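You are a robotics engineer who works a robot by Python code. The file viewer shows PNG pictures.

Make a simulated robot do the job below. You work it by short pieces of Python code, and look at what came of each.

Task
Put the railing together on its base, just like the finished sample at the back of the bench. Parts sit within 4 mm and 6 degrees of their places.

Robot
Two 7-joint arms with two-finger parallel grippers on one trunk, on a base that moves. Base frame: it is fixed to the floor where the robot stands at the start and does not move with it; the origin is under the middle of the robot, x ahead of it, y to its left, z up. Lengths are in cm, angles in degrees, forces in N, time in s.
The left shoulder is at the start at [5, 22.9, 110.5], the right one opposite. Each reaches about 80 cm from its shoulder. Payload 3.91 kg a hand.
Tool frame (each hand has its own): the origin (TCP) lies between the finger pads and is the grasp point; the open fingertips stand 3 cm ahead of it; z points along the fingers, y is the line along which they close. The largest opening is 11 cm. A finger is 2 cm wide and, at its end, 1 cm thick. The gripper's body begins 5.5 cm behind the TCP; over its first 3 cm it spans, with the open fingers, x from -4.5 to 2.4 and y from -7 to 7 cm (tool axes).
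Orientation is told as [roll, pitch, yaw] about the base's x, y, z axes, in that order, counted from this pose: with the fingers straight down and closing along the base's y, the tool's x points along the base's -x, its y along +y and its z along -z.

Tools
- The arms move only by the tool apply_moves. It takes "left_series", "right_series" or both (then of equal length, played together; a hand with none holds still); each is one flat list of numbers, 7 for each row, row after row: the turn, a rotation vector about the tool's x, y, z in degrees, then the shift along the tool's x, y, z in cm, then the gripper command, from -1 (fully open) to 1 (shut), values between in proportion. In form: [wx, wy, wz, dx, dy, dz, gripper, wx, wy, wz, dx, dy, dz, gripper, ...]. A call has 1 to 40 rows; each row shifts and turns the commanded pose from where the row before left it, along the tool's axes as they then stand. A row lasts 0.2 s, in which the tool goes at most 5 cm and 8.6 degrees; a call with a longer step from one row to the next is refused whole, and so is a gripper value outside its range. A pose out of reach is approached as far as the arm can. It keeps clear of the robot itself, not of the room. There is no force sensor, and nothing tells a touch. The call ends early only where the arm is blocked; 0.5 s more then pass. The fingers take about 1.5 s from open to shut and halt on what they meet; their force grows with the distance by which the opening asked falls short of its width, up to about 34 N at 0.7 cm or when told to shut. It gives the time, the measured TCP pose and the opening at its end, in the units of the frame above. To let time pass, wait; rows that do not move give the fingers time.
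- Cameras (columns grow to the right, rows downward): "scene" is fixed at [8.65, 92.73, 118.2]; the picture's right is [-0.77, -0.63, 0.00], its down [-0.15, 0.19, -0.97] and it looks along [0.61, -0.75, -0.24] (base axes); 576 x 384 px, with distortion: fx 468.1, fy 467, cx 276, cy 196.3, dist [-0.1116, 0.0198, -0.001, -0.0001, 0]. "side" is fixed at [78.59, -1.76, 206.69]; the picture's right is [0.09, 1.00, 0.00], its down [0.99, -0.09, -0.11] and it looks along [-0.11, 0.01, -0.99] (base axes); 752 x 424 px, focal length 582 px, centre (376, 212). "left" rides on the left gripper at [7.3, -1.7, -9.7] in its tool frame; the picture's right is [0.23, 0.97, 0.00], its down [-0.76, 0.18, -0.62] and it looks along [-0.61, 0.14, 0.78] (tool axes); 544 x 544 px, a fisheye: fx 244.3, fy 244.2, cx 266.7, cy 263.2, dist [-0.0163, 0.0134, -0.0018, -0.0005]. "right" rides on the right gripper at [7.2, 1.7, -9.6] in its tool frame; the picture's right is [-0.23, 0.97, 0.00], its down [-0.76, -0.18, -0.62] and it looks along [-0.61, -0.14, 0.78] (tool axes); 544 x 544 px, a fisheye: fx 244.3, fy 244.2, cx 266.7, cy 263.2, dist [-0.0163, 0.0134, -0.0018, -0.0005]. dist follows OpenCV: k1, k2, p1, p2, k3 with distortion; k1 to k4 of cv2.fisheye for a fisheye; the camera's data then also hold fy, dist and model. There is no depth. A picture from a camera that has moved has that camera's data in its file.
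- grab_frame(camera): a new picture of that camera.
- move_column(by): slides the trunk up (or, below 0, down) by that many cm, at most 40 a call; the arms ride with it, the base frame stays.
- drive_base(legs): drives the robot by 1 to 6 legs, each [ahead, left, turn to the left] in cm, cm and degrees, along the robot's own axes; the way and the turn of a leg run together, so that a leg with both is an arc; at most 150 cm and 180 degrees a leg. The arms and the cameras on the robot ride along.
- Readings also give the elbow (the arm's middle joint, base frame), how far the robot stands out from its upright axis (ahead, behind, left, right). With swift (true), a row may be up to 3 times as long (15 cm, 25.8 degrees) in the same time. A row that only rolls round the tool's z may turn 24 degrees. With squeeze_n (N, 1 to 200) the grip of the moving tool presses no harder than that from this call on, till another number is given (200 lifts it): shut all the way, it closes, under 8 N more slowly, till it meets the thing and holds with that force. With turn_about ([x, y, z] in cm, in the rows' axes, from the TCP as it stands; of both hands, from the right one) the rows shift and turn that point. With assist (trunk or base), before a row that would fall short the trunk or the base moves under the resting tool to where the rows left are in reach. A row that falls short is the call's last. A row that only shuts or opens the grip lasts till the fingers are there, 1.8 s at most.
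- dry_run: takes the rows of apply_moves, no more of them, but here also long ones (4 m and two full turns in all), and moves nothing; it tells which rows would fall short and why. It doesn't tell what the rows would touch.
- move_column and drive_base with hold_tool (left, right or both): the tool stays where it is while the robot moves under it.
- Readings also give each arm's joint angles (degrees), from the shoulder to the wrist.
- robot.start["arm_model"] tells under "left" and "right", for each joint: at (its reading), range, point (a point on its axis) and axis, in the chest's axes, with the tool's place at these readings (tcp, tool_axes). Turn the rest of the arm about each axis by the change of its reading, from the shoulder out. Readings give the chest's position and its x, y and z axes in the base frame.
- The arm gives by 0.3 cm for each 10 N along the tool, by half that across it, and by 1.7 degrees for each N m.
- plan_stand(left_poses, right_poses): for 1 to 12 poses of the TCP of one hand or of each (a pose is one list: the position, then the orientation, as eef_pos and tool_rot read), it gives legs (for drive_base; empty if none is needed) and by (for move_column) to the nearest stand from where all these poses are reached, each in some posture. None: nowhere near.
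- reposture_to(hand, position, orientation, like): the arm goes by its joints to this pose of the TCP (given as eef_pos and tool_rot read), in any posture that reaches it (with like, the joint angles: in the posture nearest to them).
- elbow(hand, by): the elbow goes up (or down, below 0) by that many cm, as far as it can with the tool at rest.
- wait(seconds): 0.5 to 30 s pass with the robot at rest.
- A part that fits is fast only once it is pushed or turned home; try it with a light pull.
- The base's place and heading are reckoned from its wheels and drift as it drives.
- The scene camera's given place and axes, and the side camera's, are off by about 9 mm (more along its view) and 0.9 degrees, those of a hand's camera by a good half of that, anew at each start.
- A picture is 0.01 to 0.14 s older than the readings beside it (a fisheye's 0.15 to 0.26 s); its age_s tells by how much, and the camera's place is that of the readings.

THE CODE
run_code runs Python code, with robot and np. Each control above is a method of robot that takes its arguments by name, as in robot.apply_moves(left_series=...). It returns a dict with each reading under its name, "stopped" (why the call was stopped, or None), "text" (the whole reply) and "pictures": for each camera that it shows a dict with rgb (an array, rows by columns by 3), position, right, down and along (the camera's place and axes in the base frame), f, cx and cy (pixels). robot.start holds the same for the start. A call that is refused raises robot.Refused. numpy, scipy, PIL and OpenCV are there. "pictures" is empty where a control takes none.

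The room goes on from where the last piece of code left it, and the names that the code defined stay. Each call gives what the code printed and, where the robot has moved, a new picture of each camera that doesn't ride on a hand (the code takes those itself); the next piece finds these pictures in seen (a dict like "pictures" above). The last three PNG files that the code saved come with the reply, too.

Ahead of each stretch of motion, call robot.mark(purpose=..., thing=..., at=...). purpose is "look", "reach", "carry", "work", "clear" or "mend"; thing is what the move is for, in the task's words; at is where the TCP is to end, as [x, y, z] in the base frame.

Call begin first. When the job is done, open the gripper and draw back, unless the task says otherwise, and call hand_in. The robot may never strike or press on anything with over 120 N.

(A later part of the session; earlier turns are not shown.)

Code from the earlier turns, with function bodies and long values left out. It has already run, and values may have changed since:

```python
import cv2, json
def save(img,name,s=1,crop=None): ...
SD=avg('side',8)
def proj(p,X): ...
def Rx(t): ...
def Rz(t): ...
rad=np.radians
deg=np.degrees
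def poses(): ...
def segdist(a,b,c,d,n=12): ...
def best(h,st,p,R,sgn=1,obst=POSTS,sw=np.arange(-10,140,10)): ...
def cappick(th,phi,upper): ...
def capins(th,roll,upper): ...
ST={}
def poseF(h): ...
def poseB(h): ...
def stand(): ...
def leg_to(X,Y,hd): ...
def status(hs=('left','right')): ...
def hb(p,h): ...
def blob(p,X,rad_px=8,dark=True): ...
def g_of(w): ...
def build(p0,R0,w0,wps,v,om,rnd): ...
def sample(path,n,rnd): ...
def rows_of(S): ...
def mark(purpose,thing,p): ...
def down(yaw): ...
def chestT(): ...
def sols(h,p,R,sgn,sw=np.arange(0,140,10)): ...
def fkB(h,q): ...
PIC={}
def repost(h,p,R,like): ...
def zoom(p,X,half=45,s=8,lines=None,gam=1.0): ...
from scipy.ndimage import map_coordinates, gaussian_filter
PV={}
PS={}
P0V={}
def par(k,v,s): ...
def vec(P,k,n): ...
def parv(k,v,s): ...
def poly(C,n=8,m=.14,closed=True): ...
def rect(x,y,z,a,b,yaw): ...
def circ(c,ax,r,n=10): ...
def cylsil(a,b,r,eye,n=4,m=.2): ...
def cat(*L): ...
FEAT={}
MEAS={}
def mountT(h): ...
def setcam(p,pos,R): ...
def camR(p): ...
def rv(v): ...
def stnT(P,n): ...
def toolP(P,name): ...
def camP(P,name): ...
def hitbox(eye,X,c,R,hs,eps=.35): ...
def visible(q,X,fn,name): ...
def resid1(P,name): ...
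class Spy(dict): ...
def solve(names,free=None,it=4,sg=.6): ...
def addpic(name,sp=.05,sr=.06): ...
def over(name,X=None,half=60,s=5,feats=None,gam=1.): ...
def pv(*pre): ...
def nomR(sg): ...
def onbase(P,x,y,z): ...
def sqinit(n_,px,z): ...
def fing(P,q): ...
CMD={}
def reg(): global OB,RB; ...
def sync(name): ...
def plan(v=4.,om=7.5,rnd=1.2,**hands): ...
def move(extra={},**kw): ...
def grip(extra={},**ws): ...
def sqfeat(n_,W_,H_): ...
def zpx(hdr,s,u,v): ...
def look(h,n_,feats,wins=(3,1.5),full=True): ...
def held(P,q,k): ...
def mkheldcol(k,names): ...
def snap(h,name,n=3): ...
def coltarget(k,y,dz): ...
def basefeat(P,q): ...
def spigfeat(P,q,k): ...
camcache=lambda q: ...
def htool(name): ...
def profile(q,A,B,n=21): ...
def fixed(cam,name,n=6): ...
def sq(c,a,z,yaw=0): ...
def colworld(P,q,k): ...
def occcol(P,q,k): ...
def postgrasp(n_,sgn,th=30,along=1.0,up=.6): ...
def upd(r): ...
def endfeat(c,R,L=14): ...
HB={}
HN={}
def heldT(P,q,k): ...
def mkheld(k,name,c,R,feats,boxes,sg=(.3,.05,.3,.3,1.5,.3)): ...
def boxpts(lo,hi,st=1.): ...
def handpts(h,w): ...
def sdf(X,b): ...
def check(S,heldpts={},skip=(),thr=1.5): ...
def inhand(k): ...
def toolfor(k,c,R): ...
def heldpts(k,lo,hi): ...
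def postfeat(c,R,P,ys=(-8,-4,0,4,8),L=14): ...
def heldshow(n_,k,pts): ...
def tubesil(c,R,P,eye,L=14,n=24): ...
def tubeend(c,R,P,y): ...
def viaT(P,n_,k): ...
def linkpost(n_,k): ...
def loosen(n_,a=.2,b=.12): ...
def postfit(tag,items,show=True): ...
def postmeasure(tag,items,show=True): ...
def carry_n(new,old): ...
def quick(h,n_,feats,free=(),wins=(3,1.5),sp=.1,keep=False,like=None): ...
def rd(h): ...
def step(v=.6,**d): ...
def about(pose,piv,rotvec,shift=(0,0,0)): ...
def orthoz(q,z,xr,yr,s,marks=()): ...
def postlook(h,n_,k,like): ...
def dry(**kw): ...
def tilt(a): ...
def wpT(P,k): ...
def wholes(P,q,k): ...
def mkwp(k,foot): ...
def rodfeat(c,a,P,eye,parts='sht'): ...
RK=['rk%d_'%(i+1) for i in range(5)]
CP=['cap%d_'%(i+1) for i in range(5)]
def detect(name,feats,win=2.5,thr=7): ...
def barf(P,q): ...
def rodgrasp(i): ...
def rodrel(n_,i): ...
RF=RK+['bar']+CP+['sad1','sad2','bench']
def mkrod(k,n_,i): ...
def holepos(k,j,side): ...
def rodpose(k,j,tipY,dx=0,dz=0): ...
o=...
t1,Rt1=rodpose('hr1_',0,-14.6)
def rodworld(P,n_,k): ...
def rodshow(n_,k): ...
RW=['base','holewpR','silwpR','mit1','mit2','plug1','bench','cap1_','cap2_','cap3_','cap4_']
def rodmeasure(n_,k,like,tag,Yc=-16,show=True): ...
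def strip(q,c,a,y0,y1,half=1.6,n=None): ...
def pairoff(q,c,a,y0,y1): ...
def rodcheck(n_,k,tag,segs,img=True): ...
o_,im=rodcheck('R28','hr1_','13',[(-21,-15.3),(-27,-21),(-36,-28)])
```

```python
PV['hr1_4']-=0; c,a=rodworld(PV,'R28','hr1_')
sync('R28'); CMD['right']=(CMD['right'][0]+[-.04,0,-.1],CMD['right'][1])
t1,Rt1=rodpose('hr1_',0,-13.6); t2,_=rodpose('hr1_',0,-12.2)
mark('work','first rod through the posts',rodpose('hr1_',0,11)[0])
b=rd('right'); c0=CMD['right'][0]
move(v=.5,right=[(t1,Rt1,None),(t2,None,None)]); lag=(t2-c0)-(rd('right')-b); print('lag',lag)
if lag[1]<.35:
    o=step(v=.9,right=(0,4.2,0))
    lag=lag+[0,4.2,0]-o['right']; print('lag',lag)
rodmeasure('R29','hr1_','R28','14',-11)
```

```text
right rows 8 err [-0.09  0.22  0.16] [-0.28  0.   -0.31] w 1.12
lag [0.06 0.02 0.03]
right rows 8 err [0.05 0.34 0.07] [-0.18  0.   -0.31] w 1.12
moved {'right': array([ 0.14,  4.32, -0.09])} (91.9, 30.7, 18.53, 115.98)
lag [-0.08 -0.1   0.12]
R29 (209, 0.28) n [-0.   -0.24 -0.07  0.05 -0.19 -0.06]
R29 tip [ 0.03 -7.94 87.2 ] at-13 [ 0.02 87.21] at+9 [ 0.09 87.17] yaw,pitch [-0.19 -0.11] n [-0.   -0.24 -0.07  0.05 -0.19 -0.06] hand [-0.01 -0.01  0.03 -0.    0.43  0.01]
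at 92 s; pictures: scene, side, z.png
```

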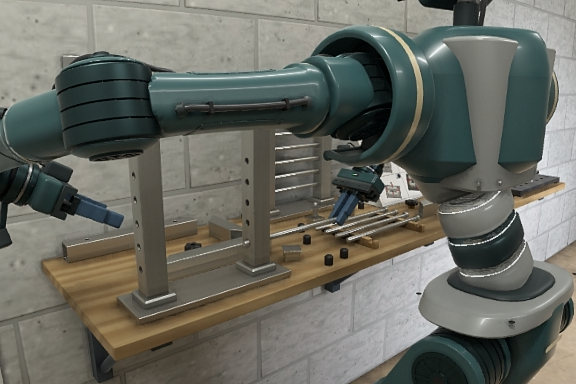

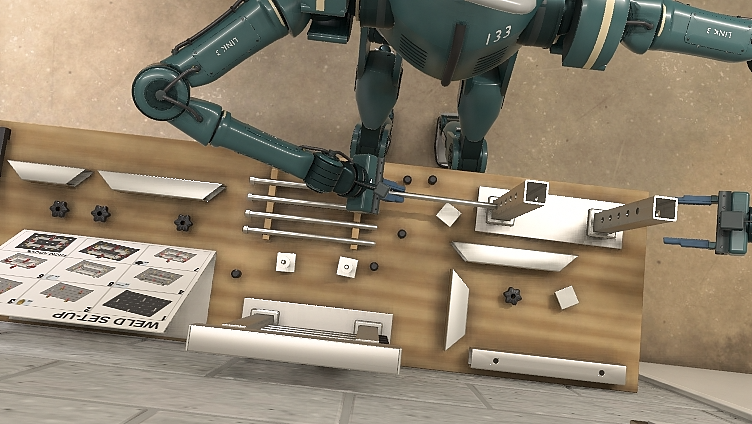

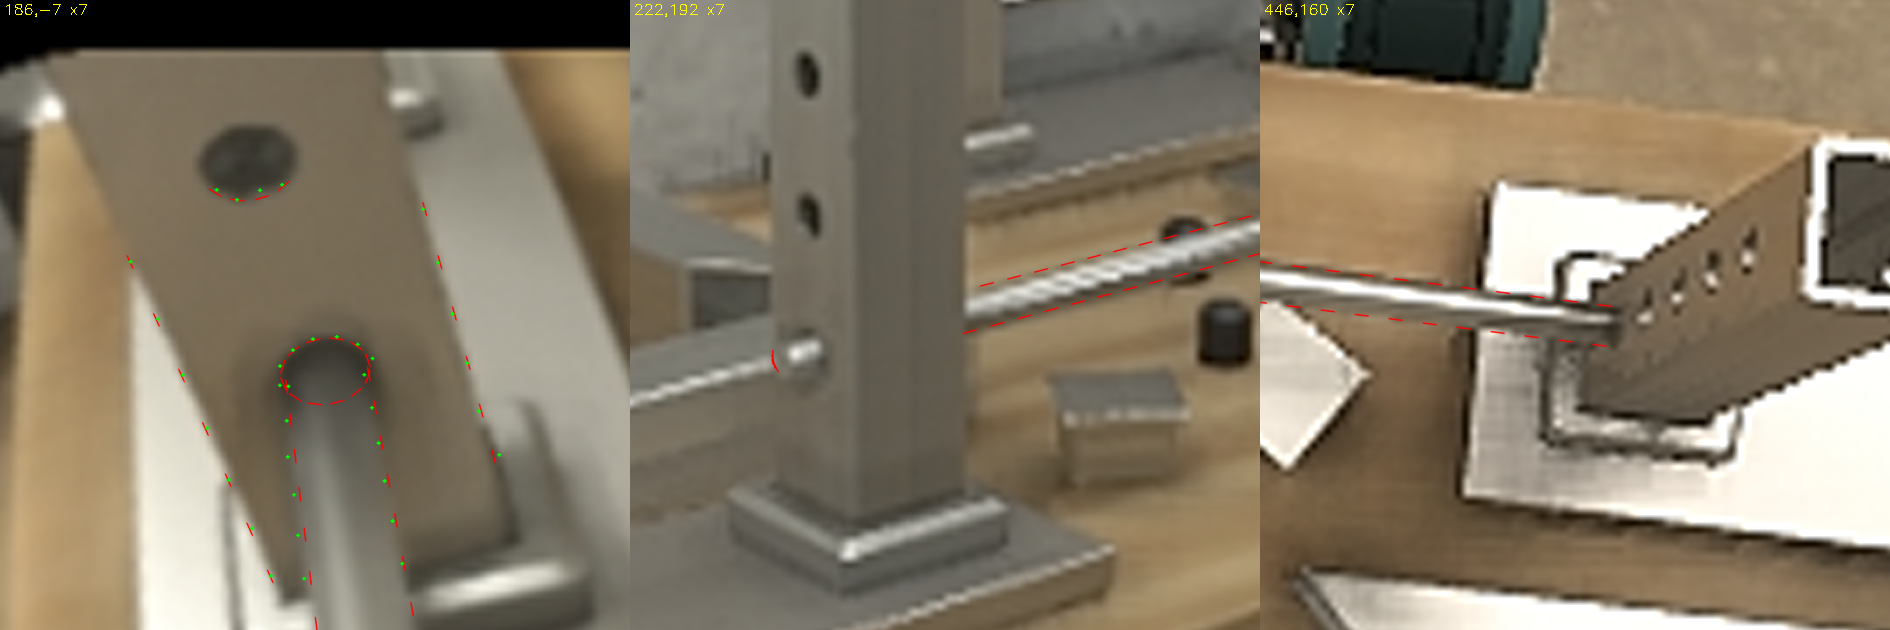

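```python
o=step(v=1.6,right=(-.05,15.6,0.02))
def rodmeasure2(n_,k,like,tag,j):
    HN[k].append(n_); quick('right',n_,RW+['chr'+k],[],(4,2.5,1.5),.2,like=like); tip,a=rodshow(n_,k)
    fixed('scene','SC'+tag,5); fixed('side','SD'+tag,5)
    c=np.array([0,-19.,87.2+4*j]); a0=np.array([0,1.,0]); rows=[]
    for cam in ('SC','SD'):
        im,o,_=strip(camP(PV,cam+tag),c,a0,-19,11,1.6); im=cv2.resize(im[:,::-1],None,fx=5,fy=3,interpolation=cv2.INTER_CUBIC); im=(255*(im/255.)**.8).astype(np.uint8)
        for r in (76,166): im[r,::4]=(255,0,0)
        im[::3,100]=(255,0,0); rows.append(im)
    save(np.vstack(rows),'z.png')
rodmeasure2('R30','hr1_','R29','15',0); status(['right'])
```

```text
right rows 13 err [ 0.14  0.28 -0.07] [-0.18  0.   -0.31] w 1.12
moved {'right': array([ 0.04, 15.54, -0.12])} (94.9, 30.76, 18.49, 116.18)
R30 (178, 0.31) n [-0.07 -0.25 -0.03 -0.02 -0.13  0.09]
R30 tip [ 0.14  7.59 87.04] at-13 [ 0.07 87.11] at+9 [ 0.14 87.03] yaw,pitch [-0.2 -0.2] n [-0.07 -0.25 -0.03 -0.02 -0.13  0.09] hand [-0.01 -0.01  0.03 -0.    0.43  0.01]
right [  0.1  -19.26  88.87] z [0.004, 0.69, -0.724] x [0.004, 0.724, 0.69] w 1.12 q [86, 22, -112, 113, -112, 27, 11] elb [  1. -61. 113.]
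stand [-33.83 -28.28   0.19 116.18] t 94.9
at 95 s; pictures: scene, side, z.png
```

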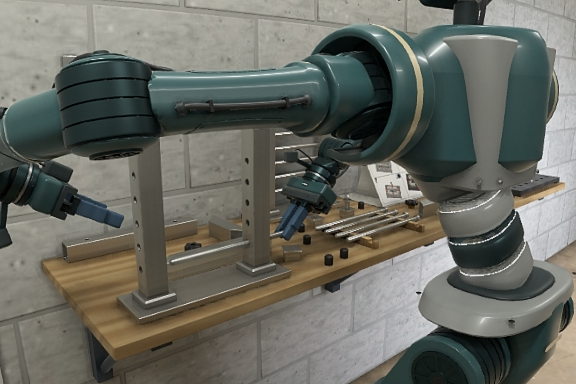

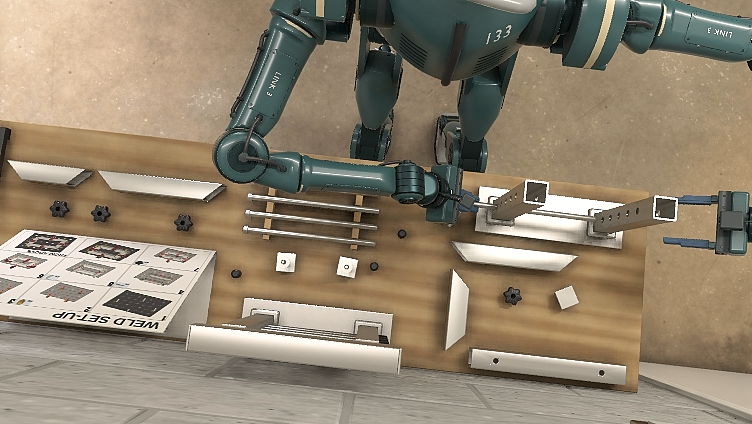

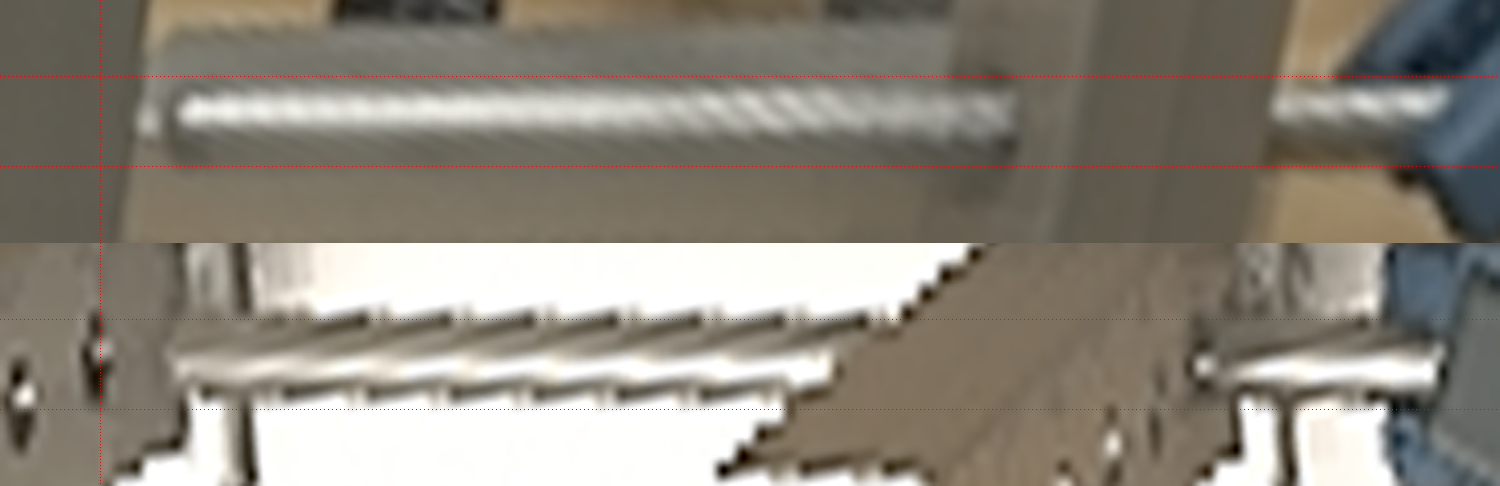

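```python
def trim(j,yaw,pitch,dx=0,dz=0,adv=0): return about(CMD['right'],(0,-11,87.2+4*j),(pitch,0,yaw),(dx,adv,dz))
p1,R1_=trim(0,.25,.25,-.05,.03,.9)
b=rd('right'); c0=CMD['right'][0]
move(v=.5,right=[(p1,R1_,None),(p1+[0,1.3,0],None,None)]); lag=(CMD['right'][0]-c0)-(rd('right')-b); print('lag',lag)
if lag[1]<.35: o=step(v=.5,right=(0,.8,0)); lag=lag+[0,.8,0]-o['right']; print('lag',lag)
rodmeasure2('R31','hr1_','R30','16',0)
```

```text
right rows 7 err [ 0.11  0.32 -0.06] [-0.23  0.15 -0.12] w 1.12
lag [ 0.03 -0.04 -0.01]
right rows 4 err [ 0.07  0.34 -0.05] [-0.43  0.15 -0.12] w 1.12
moved {'right': array([-0.03,  0.82,  0.01])} (97.7, 30.77, 18.48, 116.18)
lag [ 0.06 -0.06 -0.02]
R31 (155, 0.37) n [-0.04 -0.26  0.08 -0.04 -0.15  0.11]
R31 tip [-0.03 10.58 86.99] at-13 [ 0.06 87.09] at+9 [-0.03 87.  ] yaw,pitch [ 0.24 -0.24] n [-0.04 -0.26  0.08 -0.04 -0.15  0.11] hand [-0.01 -0.01  0.03 -0.    0.43  0.01]
at 98 s; pictures: scene, side, z.png
```

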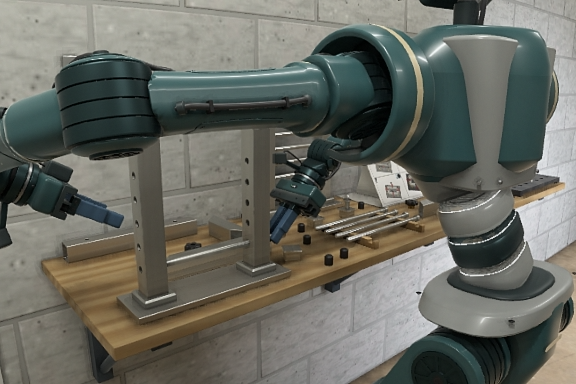

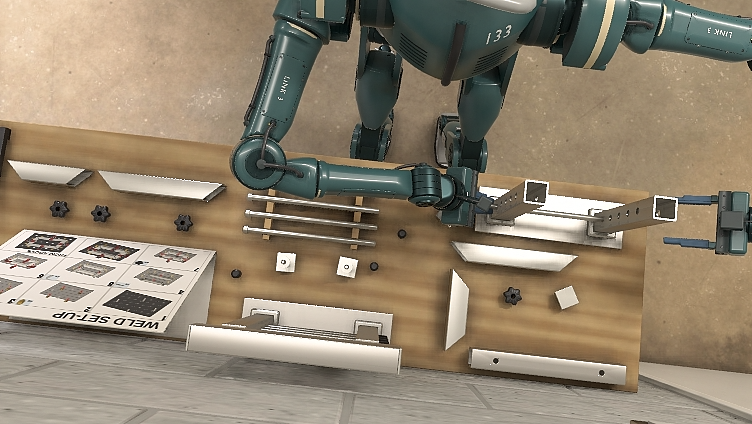

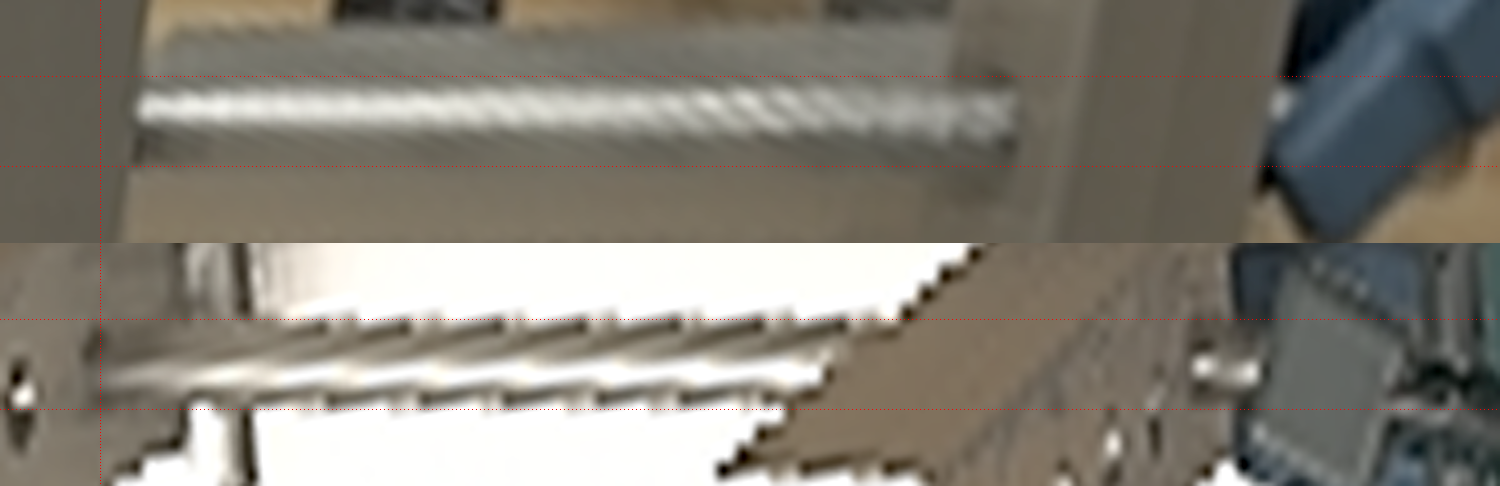

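```python
def rod_pre(i,prev):
    sync(prev); g,Rg=rodgrasp(i); p0,R0_=CMD['right']
    mark('clear','rod in the posts',p0-4*R0_[:,2]); grip(right=2.9)
    mid=(p0+g)/2; mid[2]=max(mid[2]+2,92)
    kw=dict(v=4.2,right=[(p0-4.5*R0_[:,2],None,None,2.2),(mid,None,2.6),(g-7*Rg[:,2]+[0,0,.5],Rg,None),(g-5*Rg[:,2],None,None,2)])
    check(plan(**kw),thr=.8,skip=('poR','rods'))
    mark('reach','rod %d'%i,g); move(**kw)
    n_='Rp%d'%i; F=RK[i-1:]+['bar']+CP+['sad1','sad2','bench']
    quick('right',n_,F,['rk%d_'%i],(4,2.5,1.5),.2,like='R24'); pv('rk%d_'%i); print({k:len(m) for k,m in MEAS[n_].items()}); return n_,F
def rod_down(i,n_,F):
    sync(n_); g,Rg=rodgrasp(i); g2=g+[-.03,.08,.08]
    move(v=1.3,right=[(g2-2.5*Rg[:,2],Rg,None),(g2,None,None,.9)])
    n2='Rg%d'%i; quick('right',n2,F,['rk%d_'%i],like='R25'); pv('rk%d_'%i); return n2,rodrel(n2,i)
n_,F=rod_pre(2,'R31')
ok=len(MEAS[n_].get('rk2_',[]))>40
if ok: n2,d=rod_down(2,n_,F)
save(over(n2 if ok else n_,(272,130),125,2),'z.png')
```

```text
right w 2.93 err [-0.09  0.38  0.07]
right near: {}
right rows 18 err [-0.36  0.33 -0.22] [0.1  0.07 0.08] w 2.61
Rp2 (337, 0.29) n [ 0.03 -0.35 -0.14  0.09 -0.1   0.  ]
rk2_ 0=-0.01(0.02) 1=-64.71(0.04) 2=-0.06(0.08)
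{'bar': 24, 'cap1_': 4, 'cap2_': 6, 'cap3_': 6, 'cap4_': 3, 'cap5_': 6, 'sad1': 18, 'sad2': 23, 'bench': 5, 'rk2_': 59, 'rk3_': 61, 'rk4_': 61, 'rk5_': 61}
right rows 8 err [0.07 0.29 0.17] [0.   0.   0.01] w 2.61
Rg2 (296, 0.38) n [ 0.09 -0.39  0.07  0.02 -0.03 -0.  ]
rk2_ 0=-0.01(0.02) 1=-64.65(0.04) 2=-0.08(0.08)
off grasp [ 0.14 -0.13  0.42] [ 0.01 -0.03 -0.04]
at 104 s; pictures: scene, side, z.png
```

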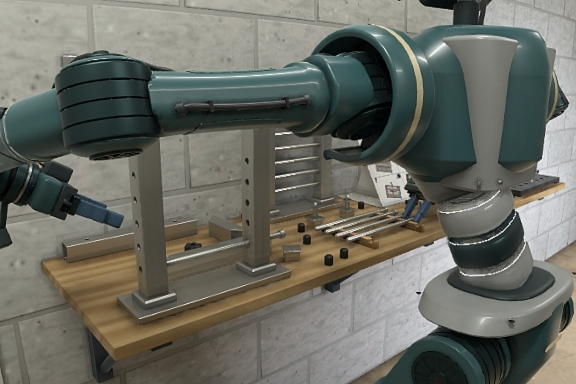

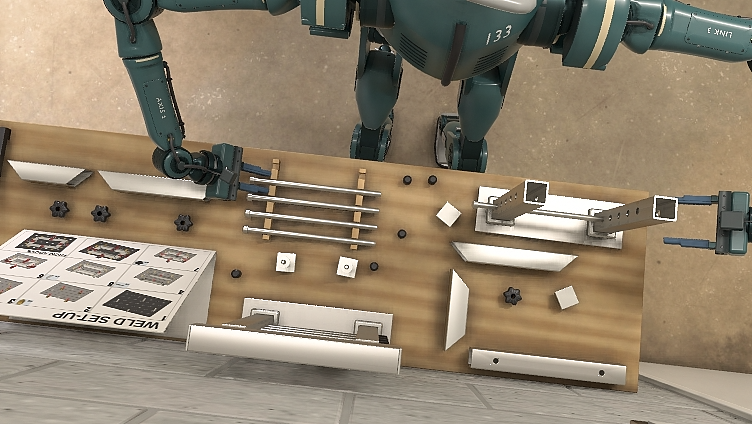

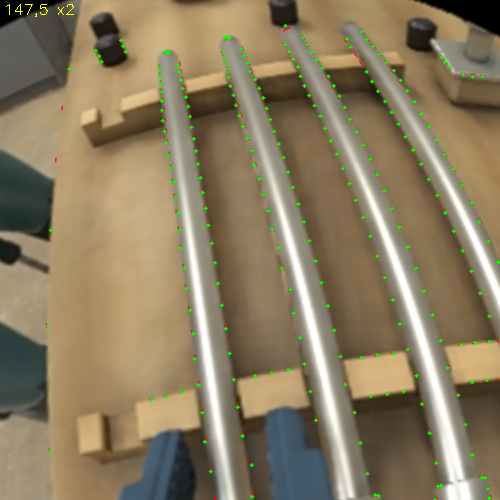

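```python
def rod_close(i,d,F):
    e=np.array([0,.05,0])-d
    if abs(e[0])>.2 or abs(e[1])>.15 or abs(e[2])>.15: move(v=.5,right=[(CMD['right'][0]+e*.9,None,2.0)])
    grip(right=0); n3='Rc%d'%i; quick('right',n3,F[1:],like='R25'); rodrel(n3,i); k='hr%d_'%i; mkrod(k,n3,i)
    for win in (3,1.5): detect(n3,['chr'+k],win); o=solve([n3],[k],2)
    print(o,vec(PV,k,6)); return k,n3
def rod_carry(i,k,n3,like='R28'):
    j=i-1; sync(n3); PV[k+'4']=P0V[k+'4']=PV[k+'4']*.5+.15
    t1,Rt1=rodpose(k,j,-14.4,0,-.05); p0=CMD['right'][0]
    kw=dict(v=3,right=[(p0+[0,-.3,3.5],None,None,1.3),(t1+[0,-5,.3],Rt1,None),(t1,None,None,1.6)])
    mark('carry','rod %d to its holes'%i,t1); move(**kw)
    rodmeasure('Ra%d'%i,k,like,'a%d'%i,show=False); n_='Ra%d'%i; tag='a%d'%i; z=87.2+4*j
    save(np.hstack([over(n_,(0,-15,z),35,6,['chr'+k,'holewpR','silwpR']),over('SC'+tag,(0,-17,z),35,6,['rodv'+n_],.8),over('SD'+tag,(0,-17,z),35,6,['rodv'+n_,'holewpR'])]),'z.png')
k,n3=rod_close(2,d,F)
if 1.0<ST['right_gripper_width']<1.35: rod_carry(2,k,n3)
```

```text
right rows 2 err [0.18 0.14 0.51] [ 0.3  -0.14 -0.14] w 2.04
right w 1.11 err [ 0.08 -0.09  0.49]
Rc2 (239, 0.36) n [-0.03 -0.24 -0.15 -0.01 -0.02 -0.05]
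off grasp [-0.01 -0.01  0.06] [ 0.14  0.11 -0.16]
{'Rc2': (288, 0.35)} [-0.02  0.01  0.    0.    0.04 -0.06]
right rows 15 err [-0.08  0.48 -0.32] [0.03 0.24 0.12] w 1.1
Ra2 (240, 0.25) n [-0.09 -0.33 -0.18  0.03 -0.19  0.01]
Ra2 tip [ -0.09 -14.16  90.84] at-13 [-0.09 90.84] at+9 [-0.12 90.86] yaw,pitch [0.07 0.04] n [-0.09 -0.33 -0.18  0.03 -0.19  0.01] hand [-0.02  0.01  0.    0.    0.17 -0.06]
at 109 s; pictures: scene, side, z.png
```

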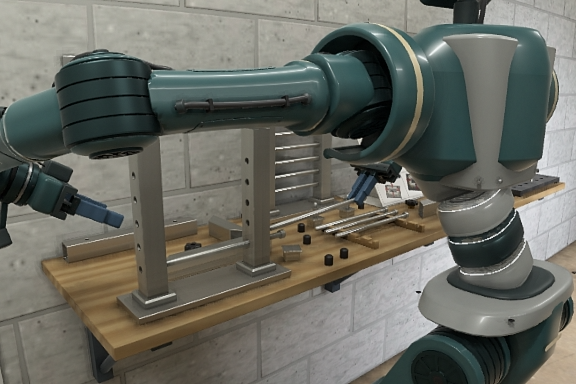

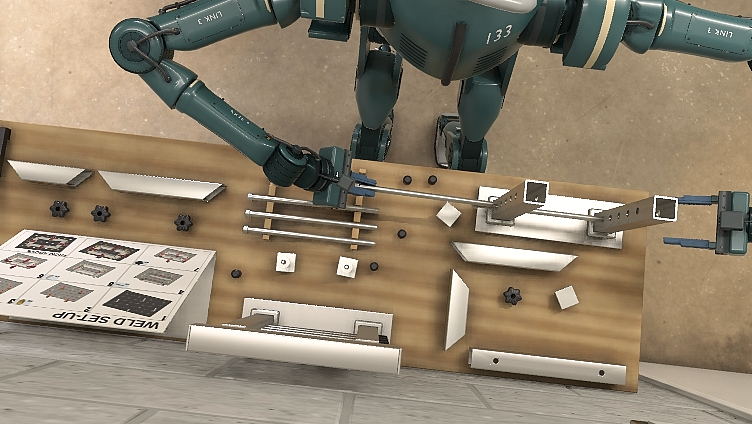

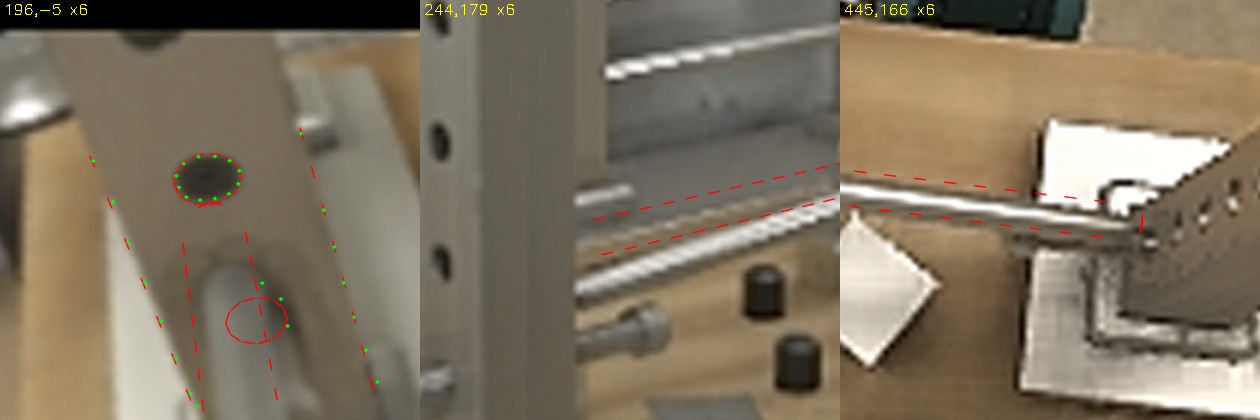

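```python
def refit_pitch(n_,k,guess):
    # turn the rod about the grip point
    c0,R0=HB[k]; piv=c0+R0[:,1]*1.9; Q=rv(np.array([0,guess,0.])); HB[k]=(piv+Q@(c0-piv),Q@R0)
    for i in range(6): PV[k+str(i)]=P0V[k+str(i)]=0
    PS[k+'4']=2
    for win in (4,2.5,1.5): detect(n_,['chr'+k],win); o=solve([n_],[k],2)
    print(o); return rodshow(n_,k)
def showa(i,k,n_=None,tag=None):
    n_=n_ or 'Ra%d'%i; tag=tag or 'a%d'%i; z=87.2+4*(i-1)
    return np.hstack([over(n_,(0,-15,z),35,6,['chr'+k,'holewpR','silwpR']),over('SC'+tag,(0,-17,z),35,6,['rodv'+n_],.8),over('SD'+tag,(0,-17,z),35,6,['rodv'+n_,'holewpR'])])
c0,R0=HB[k]; q=htool('Ra2'); print(c0,R0[:,1],(rv(np.array([0,-3.,0]))@R0)[:,1])
refit_pitch('Ra2',k,-3.2)
dd=cv2.absdiff(PIC['SDa2']['rgb'],SD['rgb'])[120:260,60:410]
a=showa(2,k); b=cv2.resize(np.clip(dd*2.,0,255).astype(np.uint8),(a.shape[1],int(140*a.shape[1]/350))); save(np.vstack([a,b]),'z.png')
```

```text
[-1.62  0.    0.98] [ 0.71 -0.    0.71] [0.67 0.   0.74]
{'Ra2': (250, 0.26)}
Ra2 tip [ -0.13 -14.2   89.2 ] at-13 [-0.13 89.12] at+9 [-0.16 87.76] yaw,pitch [ 0.08 -3.53] n [-0.09 -0.33 -0.18  0.03 -0.19  0.01] hand [-0.04 -0.01  0.03  0.   -0.21 -0.07]
at 109 s; pictures: z.png
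```

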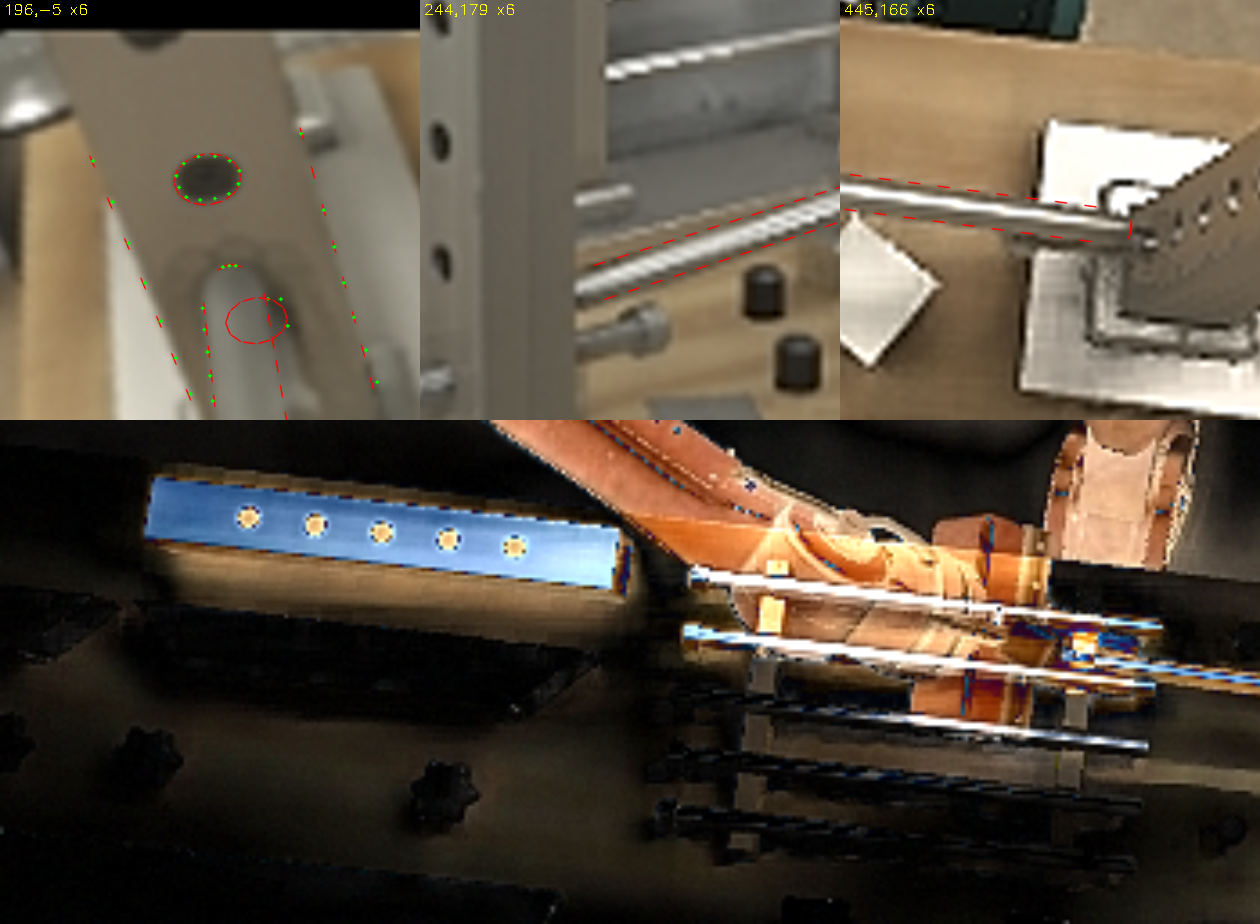

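```python
sync('Ra2'); t1,Rt1=rodpose(k,1,-14.0)
mark('mend','second rod levelled',t1)
move(v=.5,om=1,right=[(t1,Rt1,None)])
n_='Rb2'; rodmeasure(n_,k,'Ra2','b2',show=False)
for win in (3,1.5): detect(n_,['chr'+k],win); o=solve([n_],[k],2)
rodshow(n_,k); save(showa(2,k,n_,'b2'),'z.png')
```

```text
right rows 7 err [-0.08  0.21  0.1 ] [-0.44 -0.05 -0.26] w 1.1
Rb2 (289, 0.29) n [-0.01 -0.21 -0.29 -0.11 -0.21 -0.01]
Rb2 tip [  0.19 -13.96  90.91] at-13 [ 0.2 90.9] at+9 [ 0.3 90.7] yaw,pitch [-0.26 -0.53] n [-0.01 -0.21 -0.29 -0.11 -0.21 -0.01] hand [-0.04 -0.01  0.03  0.   -0.21 -0.07]
Rb2 tip [  0.26 -13.96  91.35] at-13 [ 0.27 91.35] at+9 [ 0.39 91.49] yaw,pitch [-0.31  0.35] n [-0.01 -0.21 -0.29 -0.11 -0.21 -0.01] hand [-0.02  0.03  0.02 -0.    0.67  0.01]
at 111 s; pictures: scene, side, z.png
```

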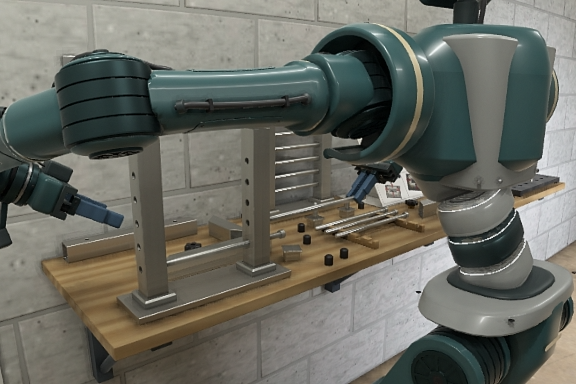

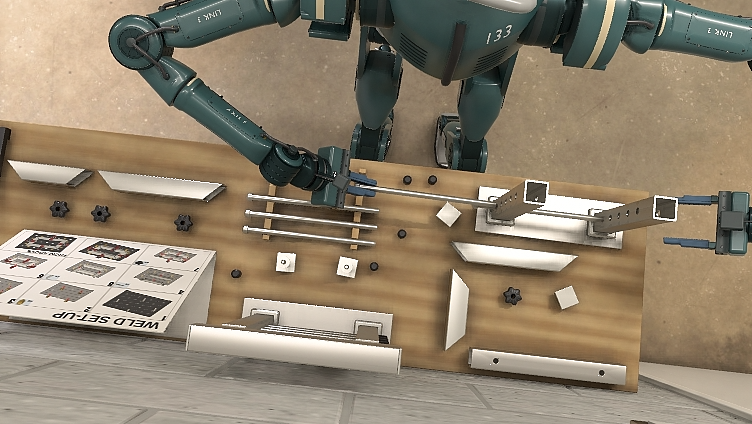

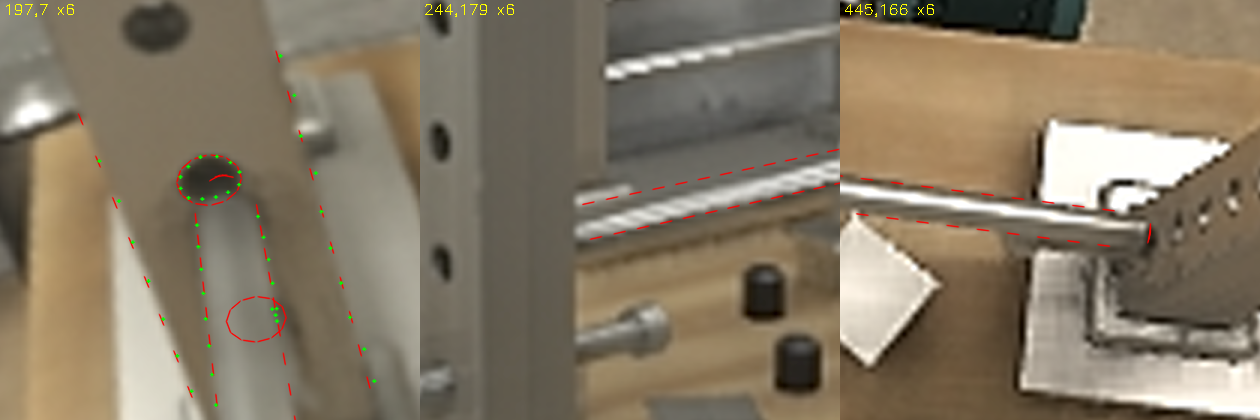

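```python
def ridge(q,c,a,y0,y1,half=1.0):
    im,o,s_=strip(q,c,a,y0,y1,half); pr=im.astype(float).mean(2).mean(1); j=np.argmax(gaussian_filter(pr,2)); lo=max(0,j-12); hi=j+13
    w=np.clip(pr[lo:hi]-(pr[j]-.35*(pr[j]-pr[lo:hi].min())),0,None); return (w@o[lo:hi])/w.sum(),s_,pr[j]
ROFF={'SC':.10,'SD':-.17}
def rodfixed(tag,c,a,segs):
    out=[]
    for y0,y1 in segs:
        A=[];b=[];m=[]
        for cam in ('SC','SD'):
            o,s_,mx=ridge(camP(PV,cam+tag),c,a,y0,y1); A.append(s_[[0,2]]); b.append(o-ROFF[cam]); m.append(int(mx))
        ym=(y0+y1)/2; p=(c+a*(ym-c[1])/a[1])[[0,2]]; d=np.linalg.solve(np.array(A),b); out.append((ym,*(p+d))); print(' Y',ym,'pred',p,'fixed cams',p+d,m)
    return np.array(out)
SEG=[(-20,-16.5),(-26,-22),(-34,-29)]
for n_,kk,tag in (('R28','hr1_','13'),('R29','hr1_','14')):
    print(n_); rodfixed(tag,*rodworld(PV,n_,kk),SEG if n_=='R28' else SEG[:2])
for i,v in enumerate((-.04,-.01,.03,0,-.21,-.07)): PV[k+str(i)]=P0V[k+str(i)]=v
print('Rb2'); L=rodfixed('b2',*rodworld(PV,'Rb2',k),SEG)
```

```text
R28
 Y -18.25 pred [-0.03 87.44] fixed cams [-0.1  87.39] [194, 253]
 Y -24.0 pred [-0.01 87.41] fixed cams [-0.07 87.38] [200, 254]
 Y -31.5 pred [ 0.02 87.37] fixed cams [-0.19 86.35] [216, 254]
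R29
 Y -18.25 pred [-0.   87.22] fixed cams [-0.01 87.22] [193, 253]
 Y -24.0 pred [-0.02 87.24] fixed cams [-0.01 87.29] [189, 254]
Rb2
 Y -18.25 pred [ 0.18 90.94] fixed cams [ 0.2  91.01] [192, 254]
 Y -24.0 pred [ 0.15 91.  ] fixed cams [ 0.16 91.08] [204, 254]
 Y -31.5 pred [ 0.12 91.07] fixed cams [ 0.13 91.24] [175, 254]
at 111 s; pictures: none, as the robot has not moved
```

```python
def rod_enter(n_,k,j,L,w=.7):
    c,a=rodworld(PV,n_,k); y=L[0,0]; p=(c+a*(y-c[1])/a[1])[[0,2]]; d=(L[0,1:]-p)*w
    sync(n_); CMD['right']=(CMD['right'][0]+[d[0],0,d[1]],CMD['right'][1])
    t1,Rt1=rodpose(k,j,-13.5); t2,_=rodpose(k,j,-12.2)
    mark('work','rod %d through the posts'%(j+1),rodpose(k,j,10.5)[0])
    b=rd('right'); c0=CMD['right'][0]
    move(v=.5,right=[(t1,Rt1,None,.35),(t2,None,None)]); lag=(t2-c0)-(rd('right')-b); print('lag',lag)
    if lag[1]>.35: return False
    move(v=1.7,right=[(t2+[0,4,0],None,None,.9),(t2+[-.05,19.8,.03],None,None)]); lag=(CMD['right'][0]-c0)-(rd('right')-b); print('lag',lag); return True
def rod_mid(i,k,like='R30'):
    n_='Rm%d'%i; rodmeasure2(n_,k,like,'m%d'%i,i-1); j=i-1; out=[]
    for y0,y1 in ((3,6.5),(-2,2),(-7,-4)):
        out.append([ridge(camP(PV,cam+'m%d'%i),np.array([0,0,87.2+4*j]),np.array([0,1.,0]),y0,y1,.8)[0] for cam in('SC',)])
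    print('scene ridge',np.array(out).ravel()); return n_
for tg in ('15','16'): print('ref',[round(ridge(camP(PV,'SC'+tg),np.array([0,0,87.2]),np.array([0,1.,0]),*y,.8)[0],2) for y in ((3,6.5),(-2,2),(-7,-4))])
if rod_enter('Rb2',k,1,L): rod_mid(2,k)
```

```text
ref [np.float64(0.15), np.float64(0.16), np.float64(0.16)]
ref [np.float64(0.19), np.float64(0.18), np.float64(0.17)]
right rows 7 err [0.01 0.18 0.08] [0.25 0.08 0.19] w 1.1
lag [-0.17 -0.03  0.01]
right rows 17 err [0.02 0.22 0.25] [ 0.05  0.08 -0.21] w 1.11
lag [-0.18 -0.07 -0.16]
Rm2 (210, 0.26) n [-0.11 -0.17 -0.1  -0.07 -0.13  0.07]
Rm2 tip [-0.04  7.58 91.35] at-13 [-0.09 91.36] at+9 [-0.03 91.35] yaw,pitch [-0.15 -0.04] n [-0.11 -0.17 -0.1  -0.07 -0.13  0.07] hand [-0.04 -0.01  0.03  0.   -0.21 -0.07]
scene ridge [-0.01  0.06  0.17]
at 116 s; pictures: scene, side, z.png
```

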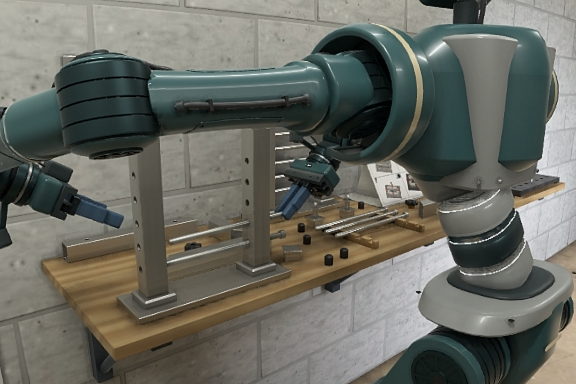

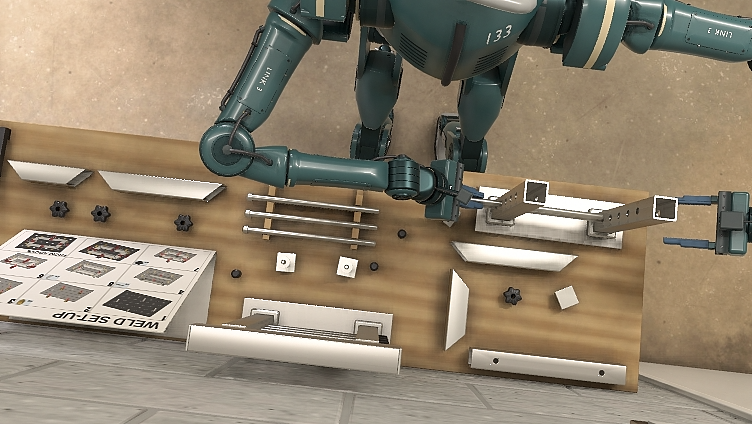

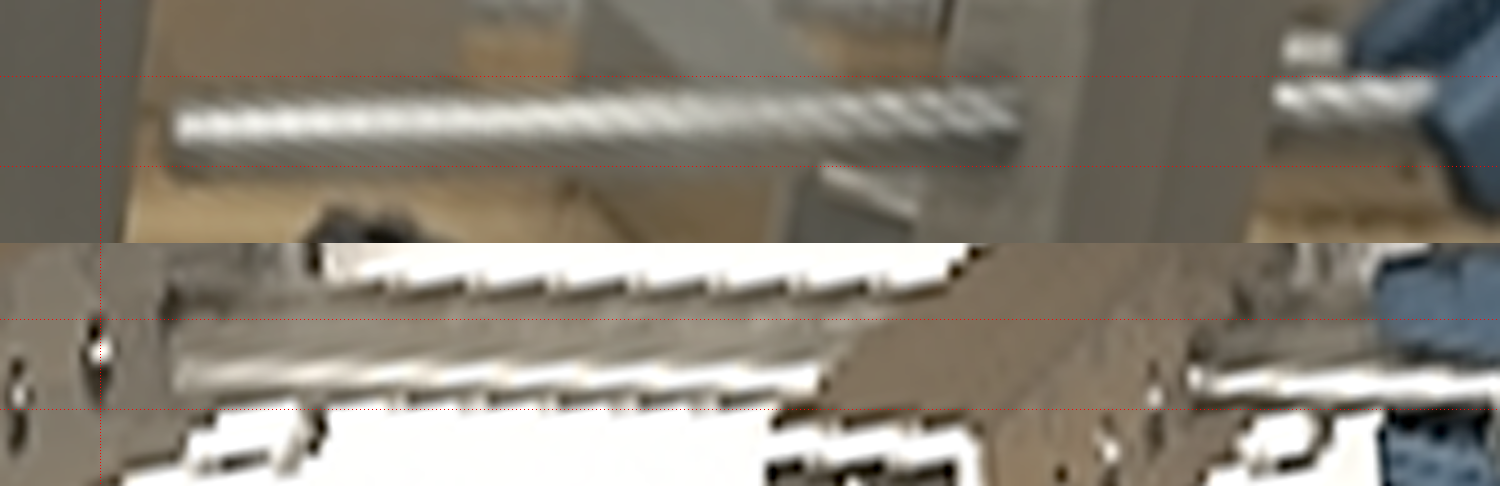

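```python
def tipridge(tag,j):
    q=fixed('scene','SC'+tag,4); r=np.array([ridge(q,np.array([0,0,87.2+4*j]),np.array([0,1.,0]),*y,.8)[0] for y in ((3,6.5),(-2,2),(-7,-4))])
    f=np.polyfit([4.75,0,-5.5],r,1); e=np.polyval(f,9)-np.polyval(f,-10); print('ridge',r,'tip against the first post',round(e,2)); return e
def rod_finish(j,rest):
    b=rd('right'); c0=CMD['right'][0]
    move(v=.5,right=[(c0+[0,1.3,0],None,None)]); lag=(CMD['right'][0]-c0)-(rd('right')-b); print('lag',lag)
    if lag[1]>.35: return False
    move(v=.6,right=[(c0+[0,rest,0],None,None)]); lag=(CMD['right'][0]-c0)-(rd('right')-b); print('lag',lag); return lag[1]<.35
p1,R1_=trim(1,.15,.8,0,-.05,.8); move(v=.5,om=.6,right=[(p1,R1_,None)])
e=tipridge('n2',1)
if abs(e)<.15:
    rod_finish(1,2.15); rodmeasure2('Re2',k,'R31','e2',1)
```

```text
right rows 4 err [-0.08  0.35  0.19] [ 0.35  0.08 -0.06] w 1.11
ridge [0.18 0.19 0.25] tip against the first post -0.13
right rows 6 err [-0.01  0.25  0.22] [ 0.15  0.21 -0.31] w 1.11
lag [-0.08  0.1  -0.03]
right rows 3 err [-0.13  0.13  0.17] [ 0.25  0.14 -0.18] w 1.11
lag [0.05 0.22 0.02]
Re2 (112, 0.23) n [-0.03 -0.46 -0.11 -0.16 -0.11  0.11]
Re2 tip [-0.08 10.44 91.58] at-13 [-0.07 91.21] at+9 [-0.08 91.55] yaw,pitch [0.02 0.9 ] n [-0.03 -0.46 -0.11 -0.16 -0.11  0.11] hand [-0.04 -0.01  0.03  0.   -0.21 -0.07]
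at 120 s; pictures: scene, side, z.png
```

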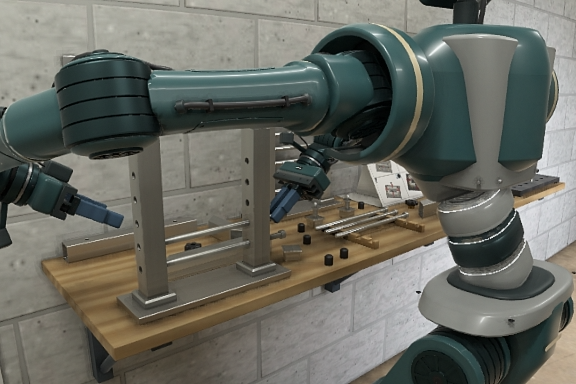

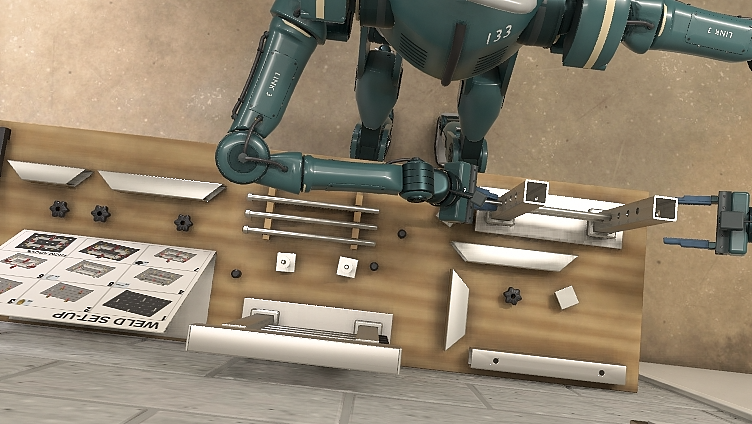

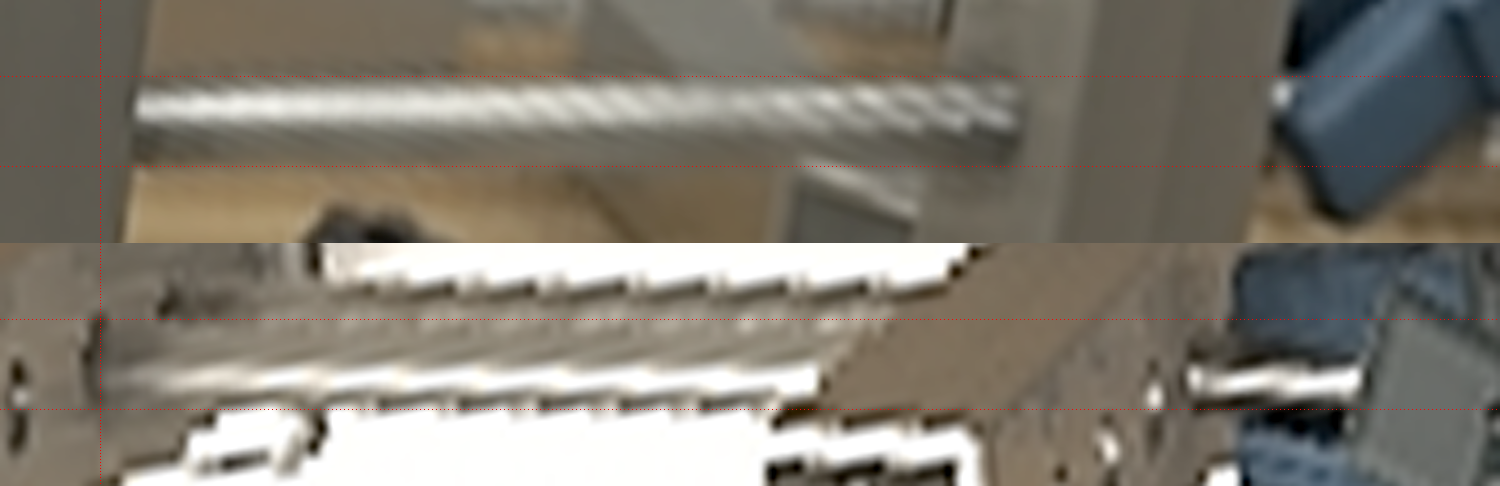

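```python
TILT={1:45,2:45,3:43,4:45,5:45}
def rodgrasp(i):
    k='rk%d_'%i; Y=Rz(rad(PV['rodyaw'])); c=np.array([PV[k+'0'],PV[k+'1'],PV['zb']+PV['roZ']]); a=rad(TILT[i])
    return c+Y@[0,1.80-(3*np.sin(a)-np.cos(a)),-1.12+3*np.cos(a)+np.sin(a)],Y@tilt(TILT[i])
def rod_down(i,n_,F):
    sync(n_); g,Rg=rodgrasp(i); b=rd('right'); c0=CMD['right'][0]
    move(v=1.3,right=[(g-2.5*Rg[:,2]+[-.05,0,0],Rg,None),(g+[-.05,0,0],None,None,.9)]); print('lag',(CMD['right'][0]-c0)-(rd('right')-b))
    n2='Rg%d'%i; quick('right',n2,F,[],sp=.06,like=n_); print({k:len(m) for k,m in MEAS[n2].items() if k[0]=='r'}); return n2,rodrel(n2,i)
def rod_close(i,d,F):
    e=-d
    if abs(e[0])>.25 or abs(e[1])>.15 or abs(e[2])>.15: move(v=.5,right=[(CMD['right'][0]+e,None,2.0)])
    grip(right=0); n3='Rc%d'%i; quick('right',n3,F[1:],sp=.06,like='Rg%d'%i); rodrel(n3,i); k='hr%d_'%i; mkrod(k,n3,i); return k,n3
def findpitch(n_,k,tag):
    # search the sag by the highlight in the scene camera
    c,a=rodworld(PV,n_,k); q=camP(PV,'SC'+tag); piv=c+a*1.9; bst=None
    for p in np.arange(-8,1.01,.1):
        a2=Rx(rad(p))@a; ys=np.arange(-27,-16.5,.25); X=piv+a2*((ys-piv[1])/a2[1])[:,None]+[0,0,.1]; g=q['rgb'].astype(float).mean(2)
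        f=lambda dz:map_coordinates(g,proj(q,X+[0,0,dz])[:,::-1].T,order=1)
        sc=np.median(f(0)-.5*(f(.5)+f(-.5)))
        if bst is None or sc>bst[0]: bst=(sc,p)
    print('sag',bst); c0,R0=HB[k]; pv_=c0+R0[:,1]*1.9; Q=rv(np.array([0,bst[1],0.])); HB[k]=(pv_+Q@(c0-pv_),Q@R0)
def rod_carry(i,k,n3,like='R28'):
    j=i-1; sync(n3); t1,Rt1=rodpose(k,j,-14.5,0,0); p0=CMD['right'][0]
    kw=dict(v=3,right=[(p0+[0,-.3,3.5],None,None,1.1),(t1+[0,-5,1.2],Rt1,None),(t1,None,None,1.6)])
    mark('carry','rod %d to its holes'%i,t1); move(**kw); n_='Ra%d'%i; tag='a%d'%i
    rodmeasure(n_,k,like,tag,show=False); findpitch(n_,k,tag); rodshow(n_,k); L=rodfixed(tag,*rodworld(PV,n_,k),SEG); save(showa(i,k),'z.png'); return n_,L
n_,F=rod_pre(3,'Re2')
if len(MEAS[n_].get('rk3_',[]))>40:
    n2,d=rod_down(3,n_,F); save(over(n2,(272,130),125,2),'z.png')
    if len(MEAS[n2].get('rk3_',[]))>35 and np.abs(d).max()<.45:
        k,n3=rod_close(3,d,F)
        if 1.0<ST['right_gripper_width']<1.35: na,L=rod_carry(3,k,n3)
```

```text
right w 2.91 err [-0.1   0.43  0.03]
right near: {}
right rows 18 err [0.24 0.31 0.03] [0.4  0.08 0.07] w 2.73
Rp3 (279, 0.3) n [-0.11 -0.57  0.07  0.08 -0.05 -0.06]
rk3_ 0=3.68(0.02) 1=-64.64(0.03) 2=0.03(0.08)
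{'bar': 24, 'cap1_': 2, 'cap2_': 6, 'cap3_': 6, 'cap4_': 5, 'cap5_': 6, 'sad1': 22, 'sad2': 20, 'bench': 3, 'rk3_': 61, 'rk4_': 61, 'rk5_': 63}
right rows 8 err [-0.05  0.15 -0.09] [ 0.01 -0.37 -0.04] w 2.72
lag [ 0.17  0.24 -0.09]
Rg3 (188, 0.43) n [-0.05 -0.5  -0.01  0.05 -0.02  0.06]
{'rk3_': 56, 'rk4_': 54, 'rk5_': 55}
off grasp [-0.01 -0.32 -0.06] [ 0.08 -0.4   0.03]
right rows 2 err [-0.17 -0.22 -0.18] [-0.7  -0.01 -0.19] w 2.09
right w 1.13 err [-0.11 -0.23 -0.19]
Rc3 (163, 0.43) n [-0.05 -0.21 -0.18  0.02  0.04 -0.01]
off grasp [-0.1  -0.1  -0.12] [-0.36  0.16 -0.  ]
right rows 17 err [ 0.07  0.72 -0.12] [0.26 0.   0.29] w 1.13
Ra3 (275, 0.27) n [-0.07 -0.22 -0.15 -0.01 -0.11 -0.01]
Ra3 tip [ -0.21 -14.    95.26] at-13 [-0.21 95.26] at+9 [-0.35 95.35] yaw,pitch [0.36 0.23] n [-0.07 -0.22 -0.15 -0.01 -0.11 -0.01] hand [0. 0. 0. 0. 0. 0.]
sag (np.float64(111.63062211018146), np.float64(0.5999999999999694))
Ra3 tip [ -0.21 -14.    95.53] at-13 [-0.21 95.54] at+9 [-0.35 95.86] yaw,pitch [0.36 0.83] n [-0.07 -0.22 -0.15 -0.01 -0.11 -0.01] hand [0. 0. 0. 0. 0. 0.]
 Y -18.25 pred [-0.18 95.47] fixed cams [-0.01 96.29] [218, 254]
 Y -24.0 pred [-0.15 95.38] fixed cams [-0.12 95.35] [198, 254]
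 Y -31.5 pred [-0.1  95.27] fixed cams [-0.06 95.42] [176, 255]
at 131 s; pictures: scene, side, z.png
```

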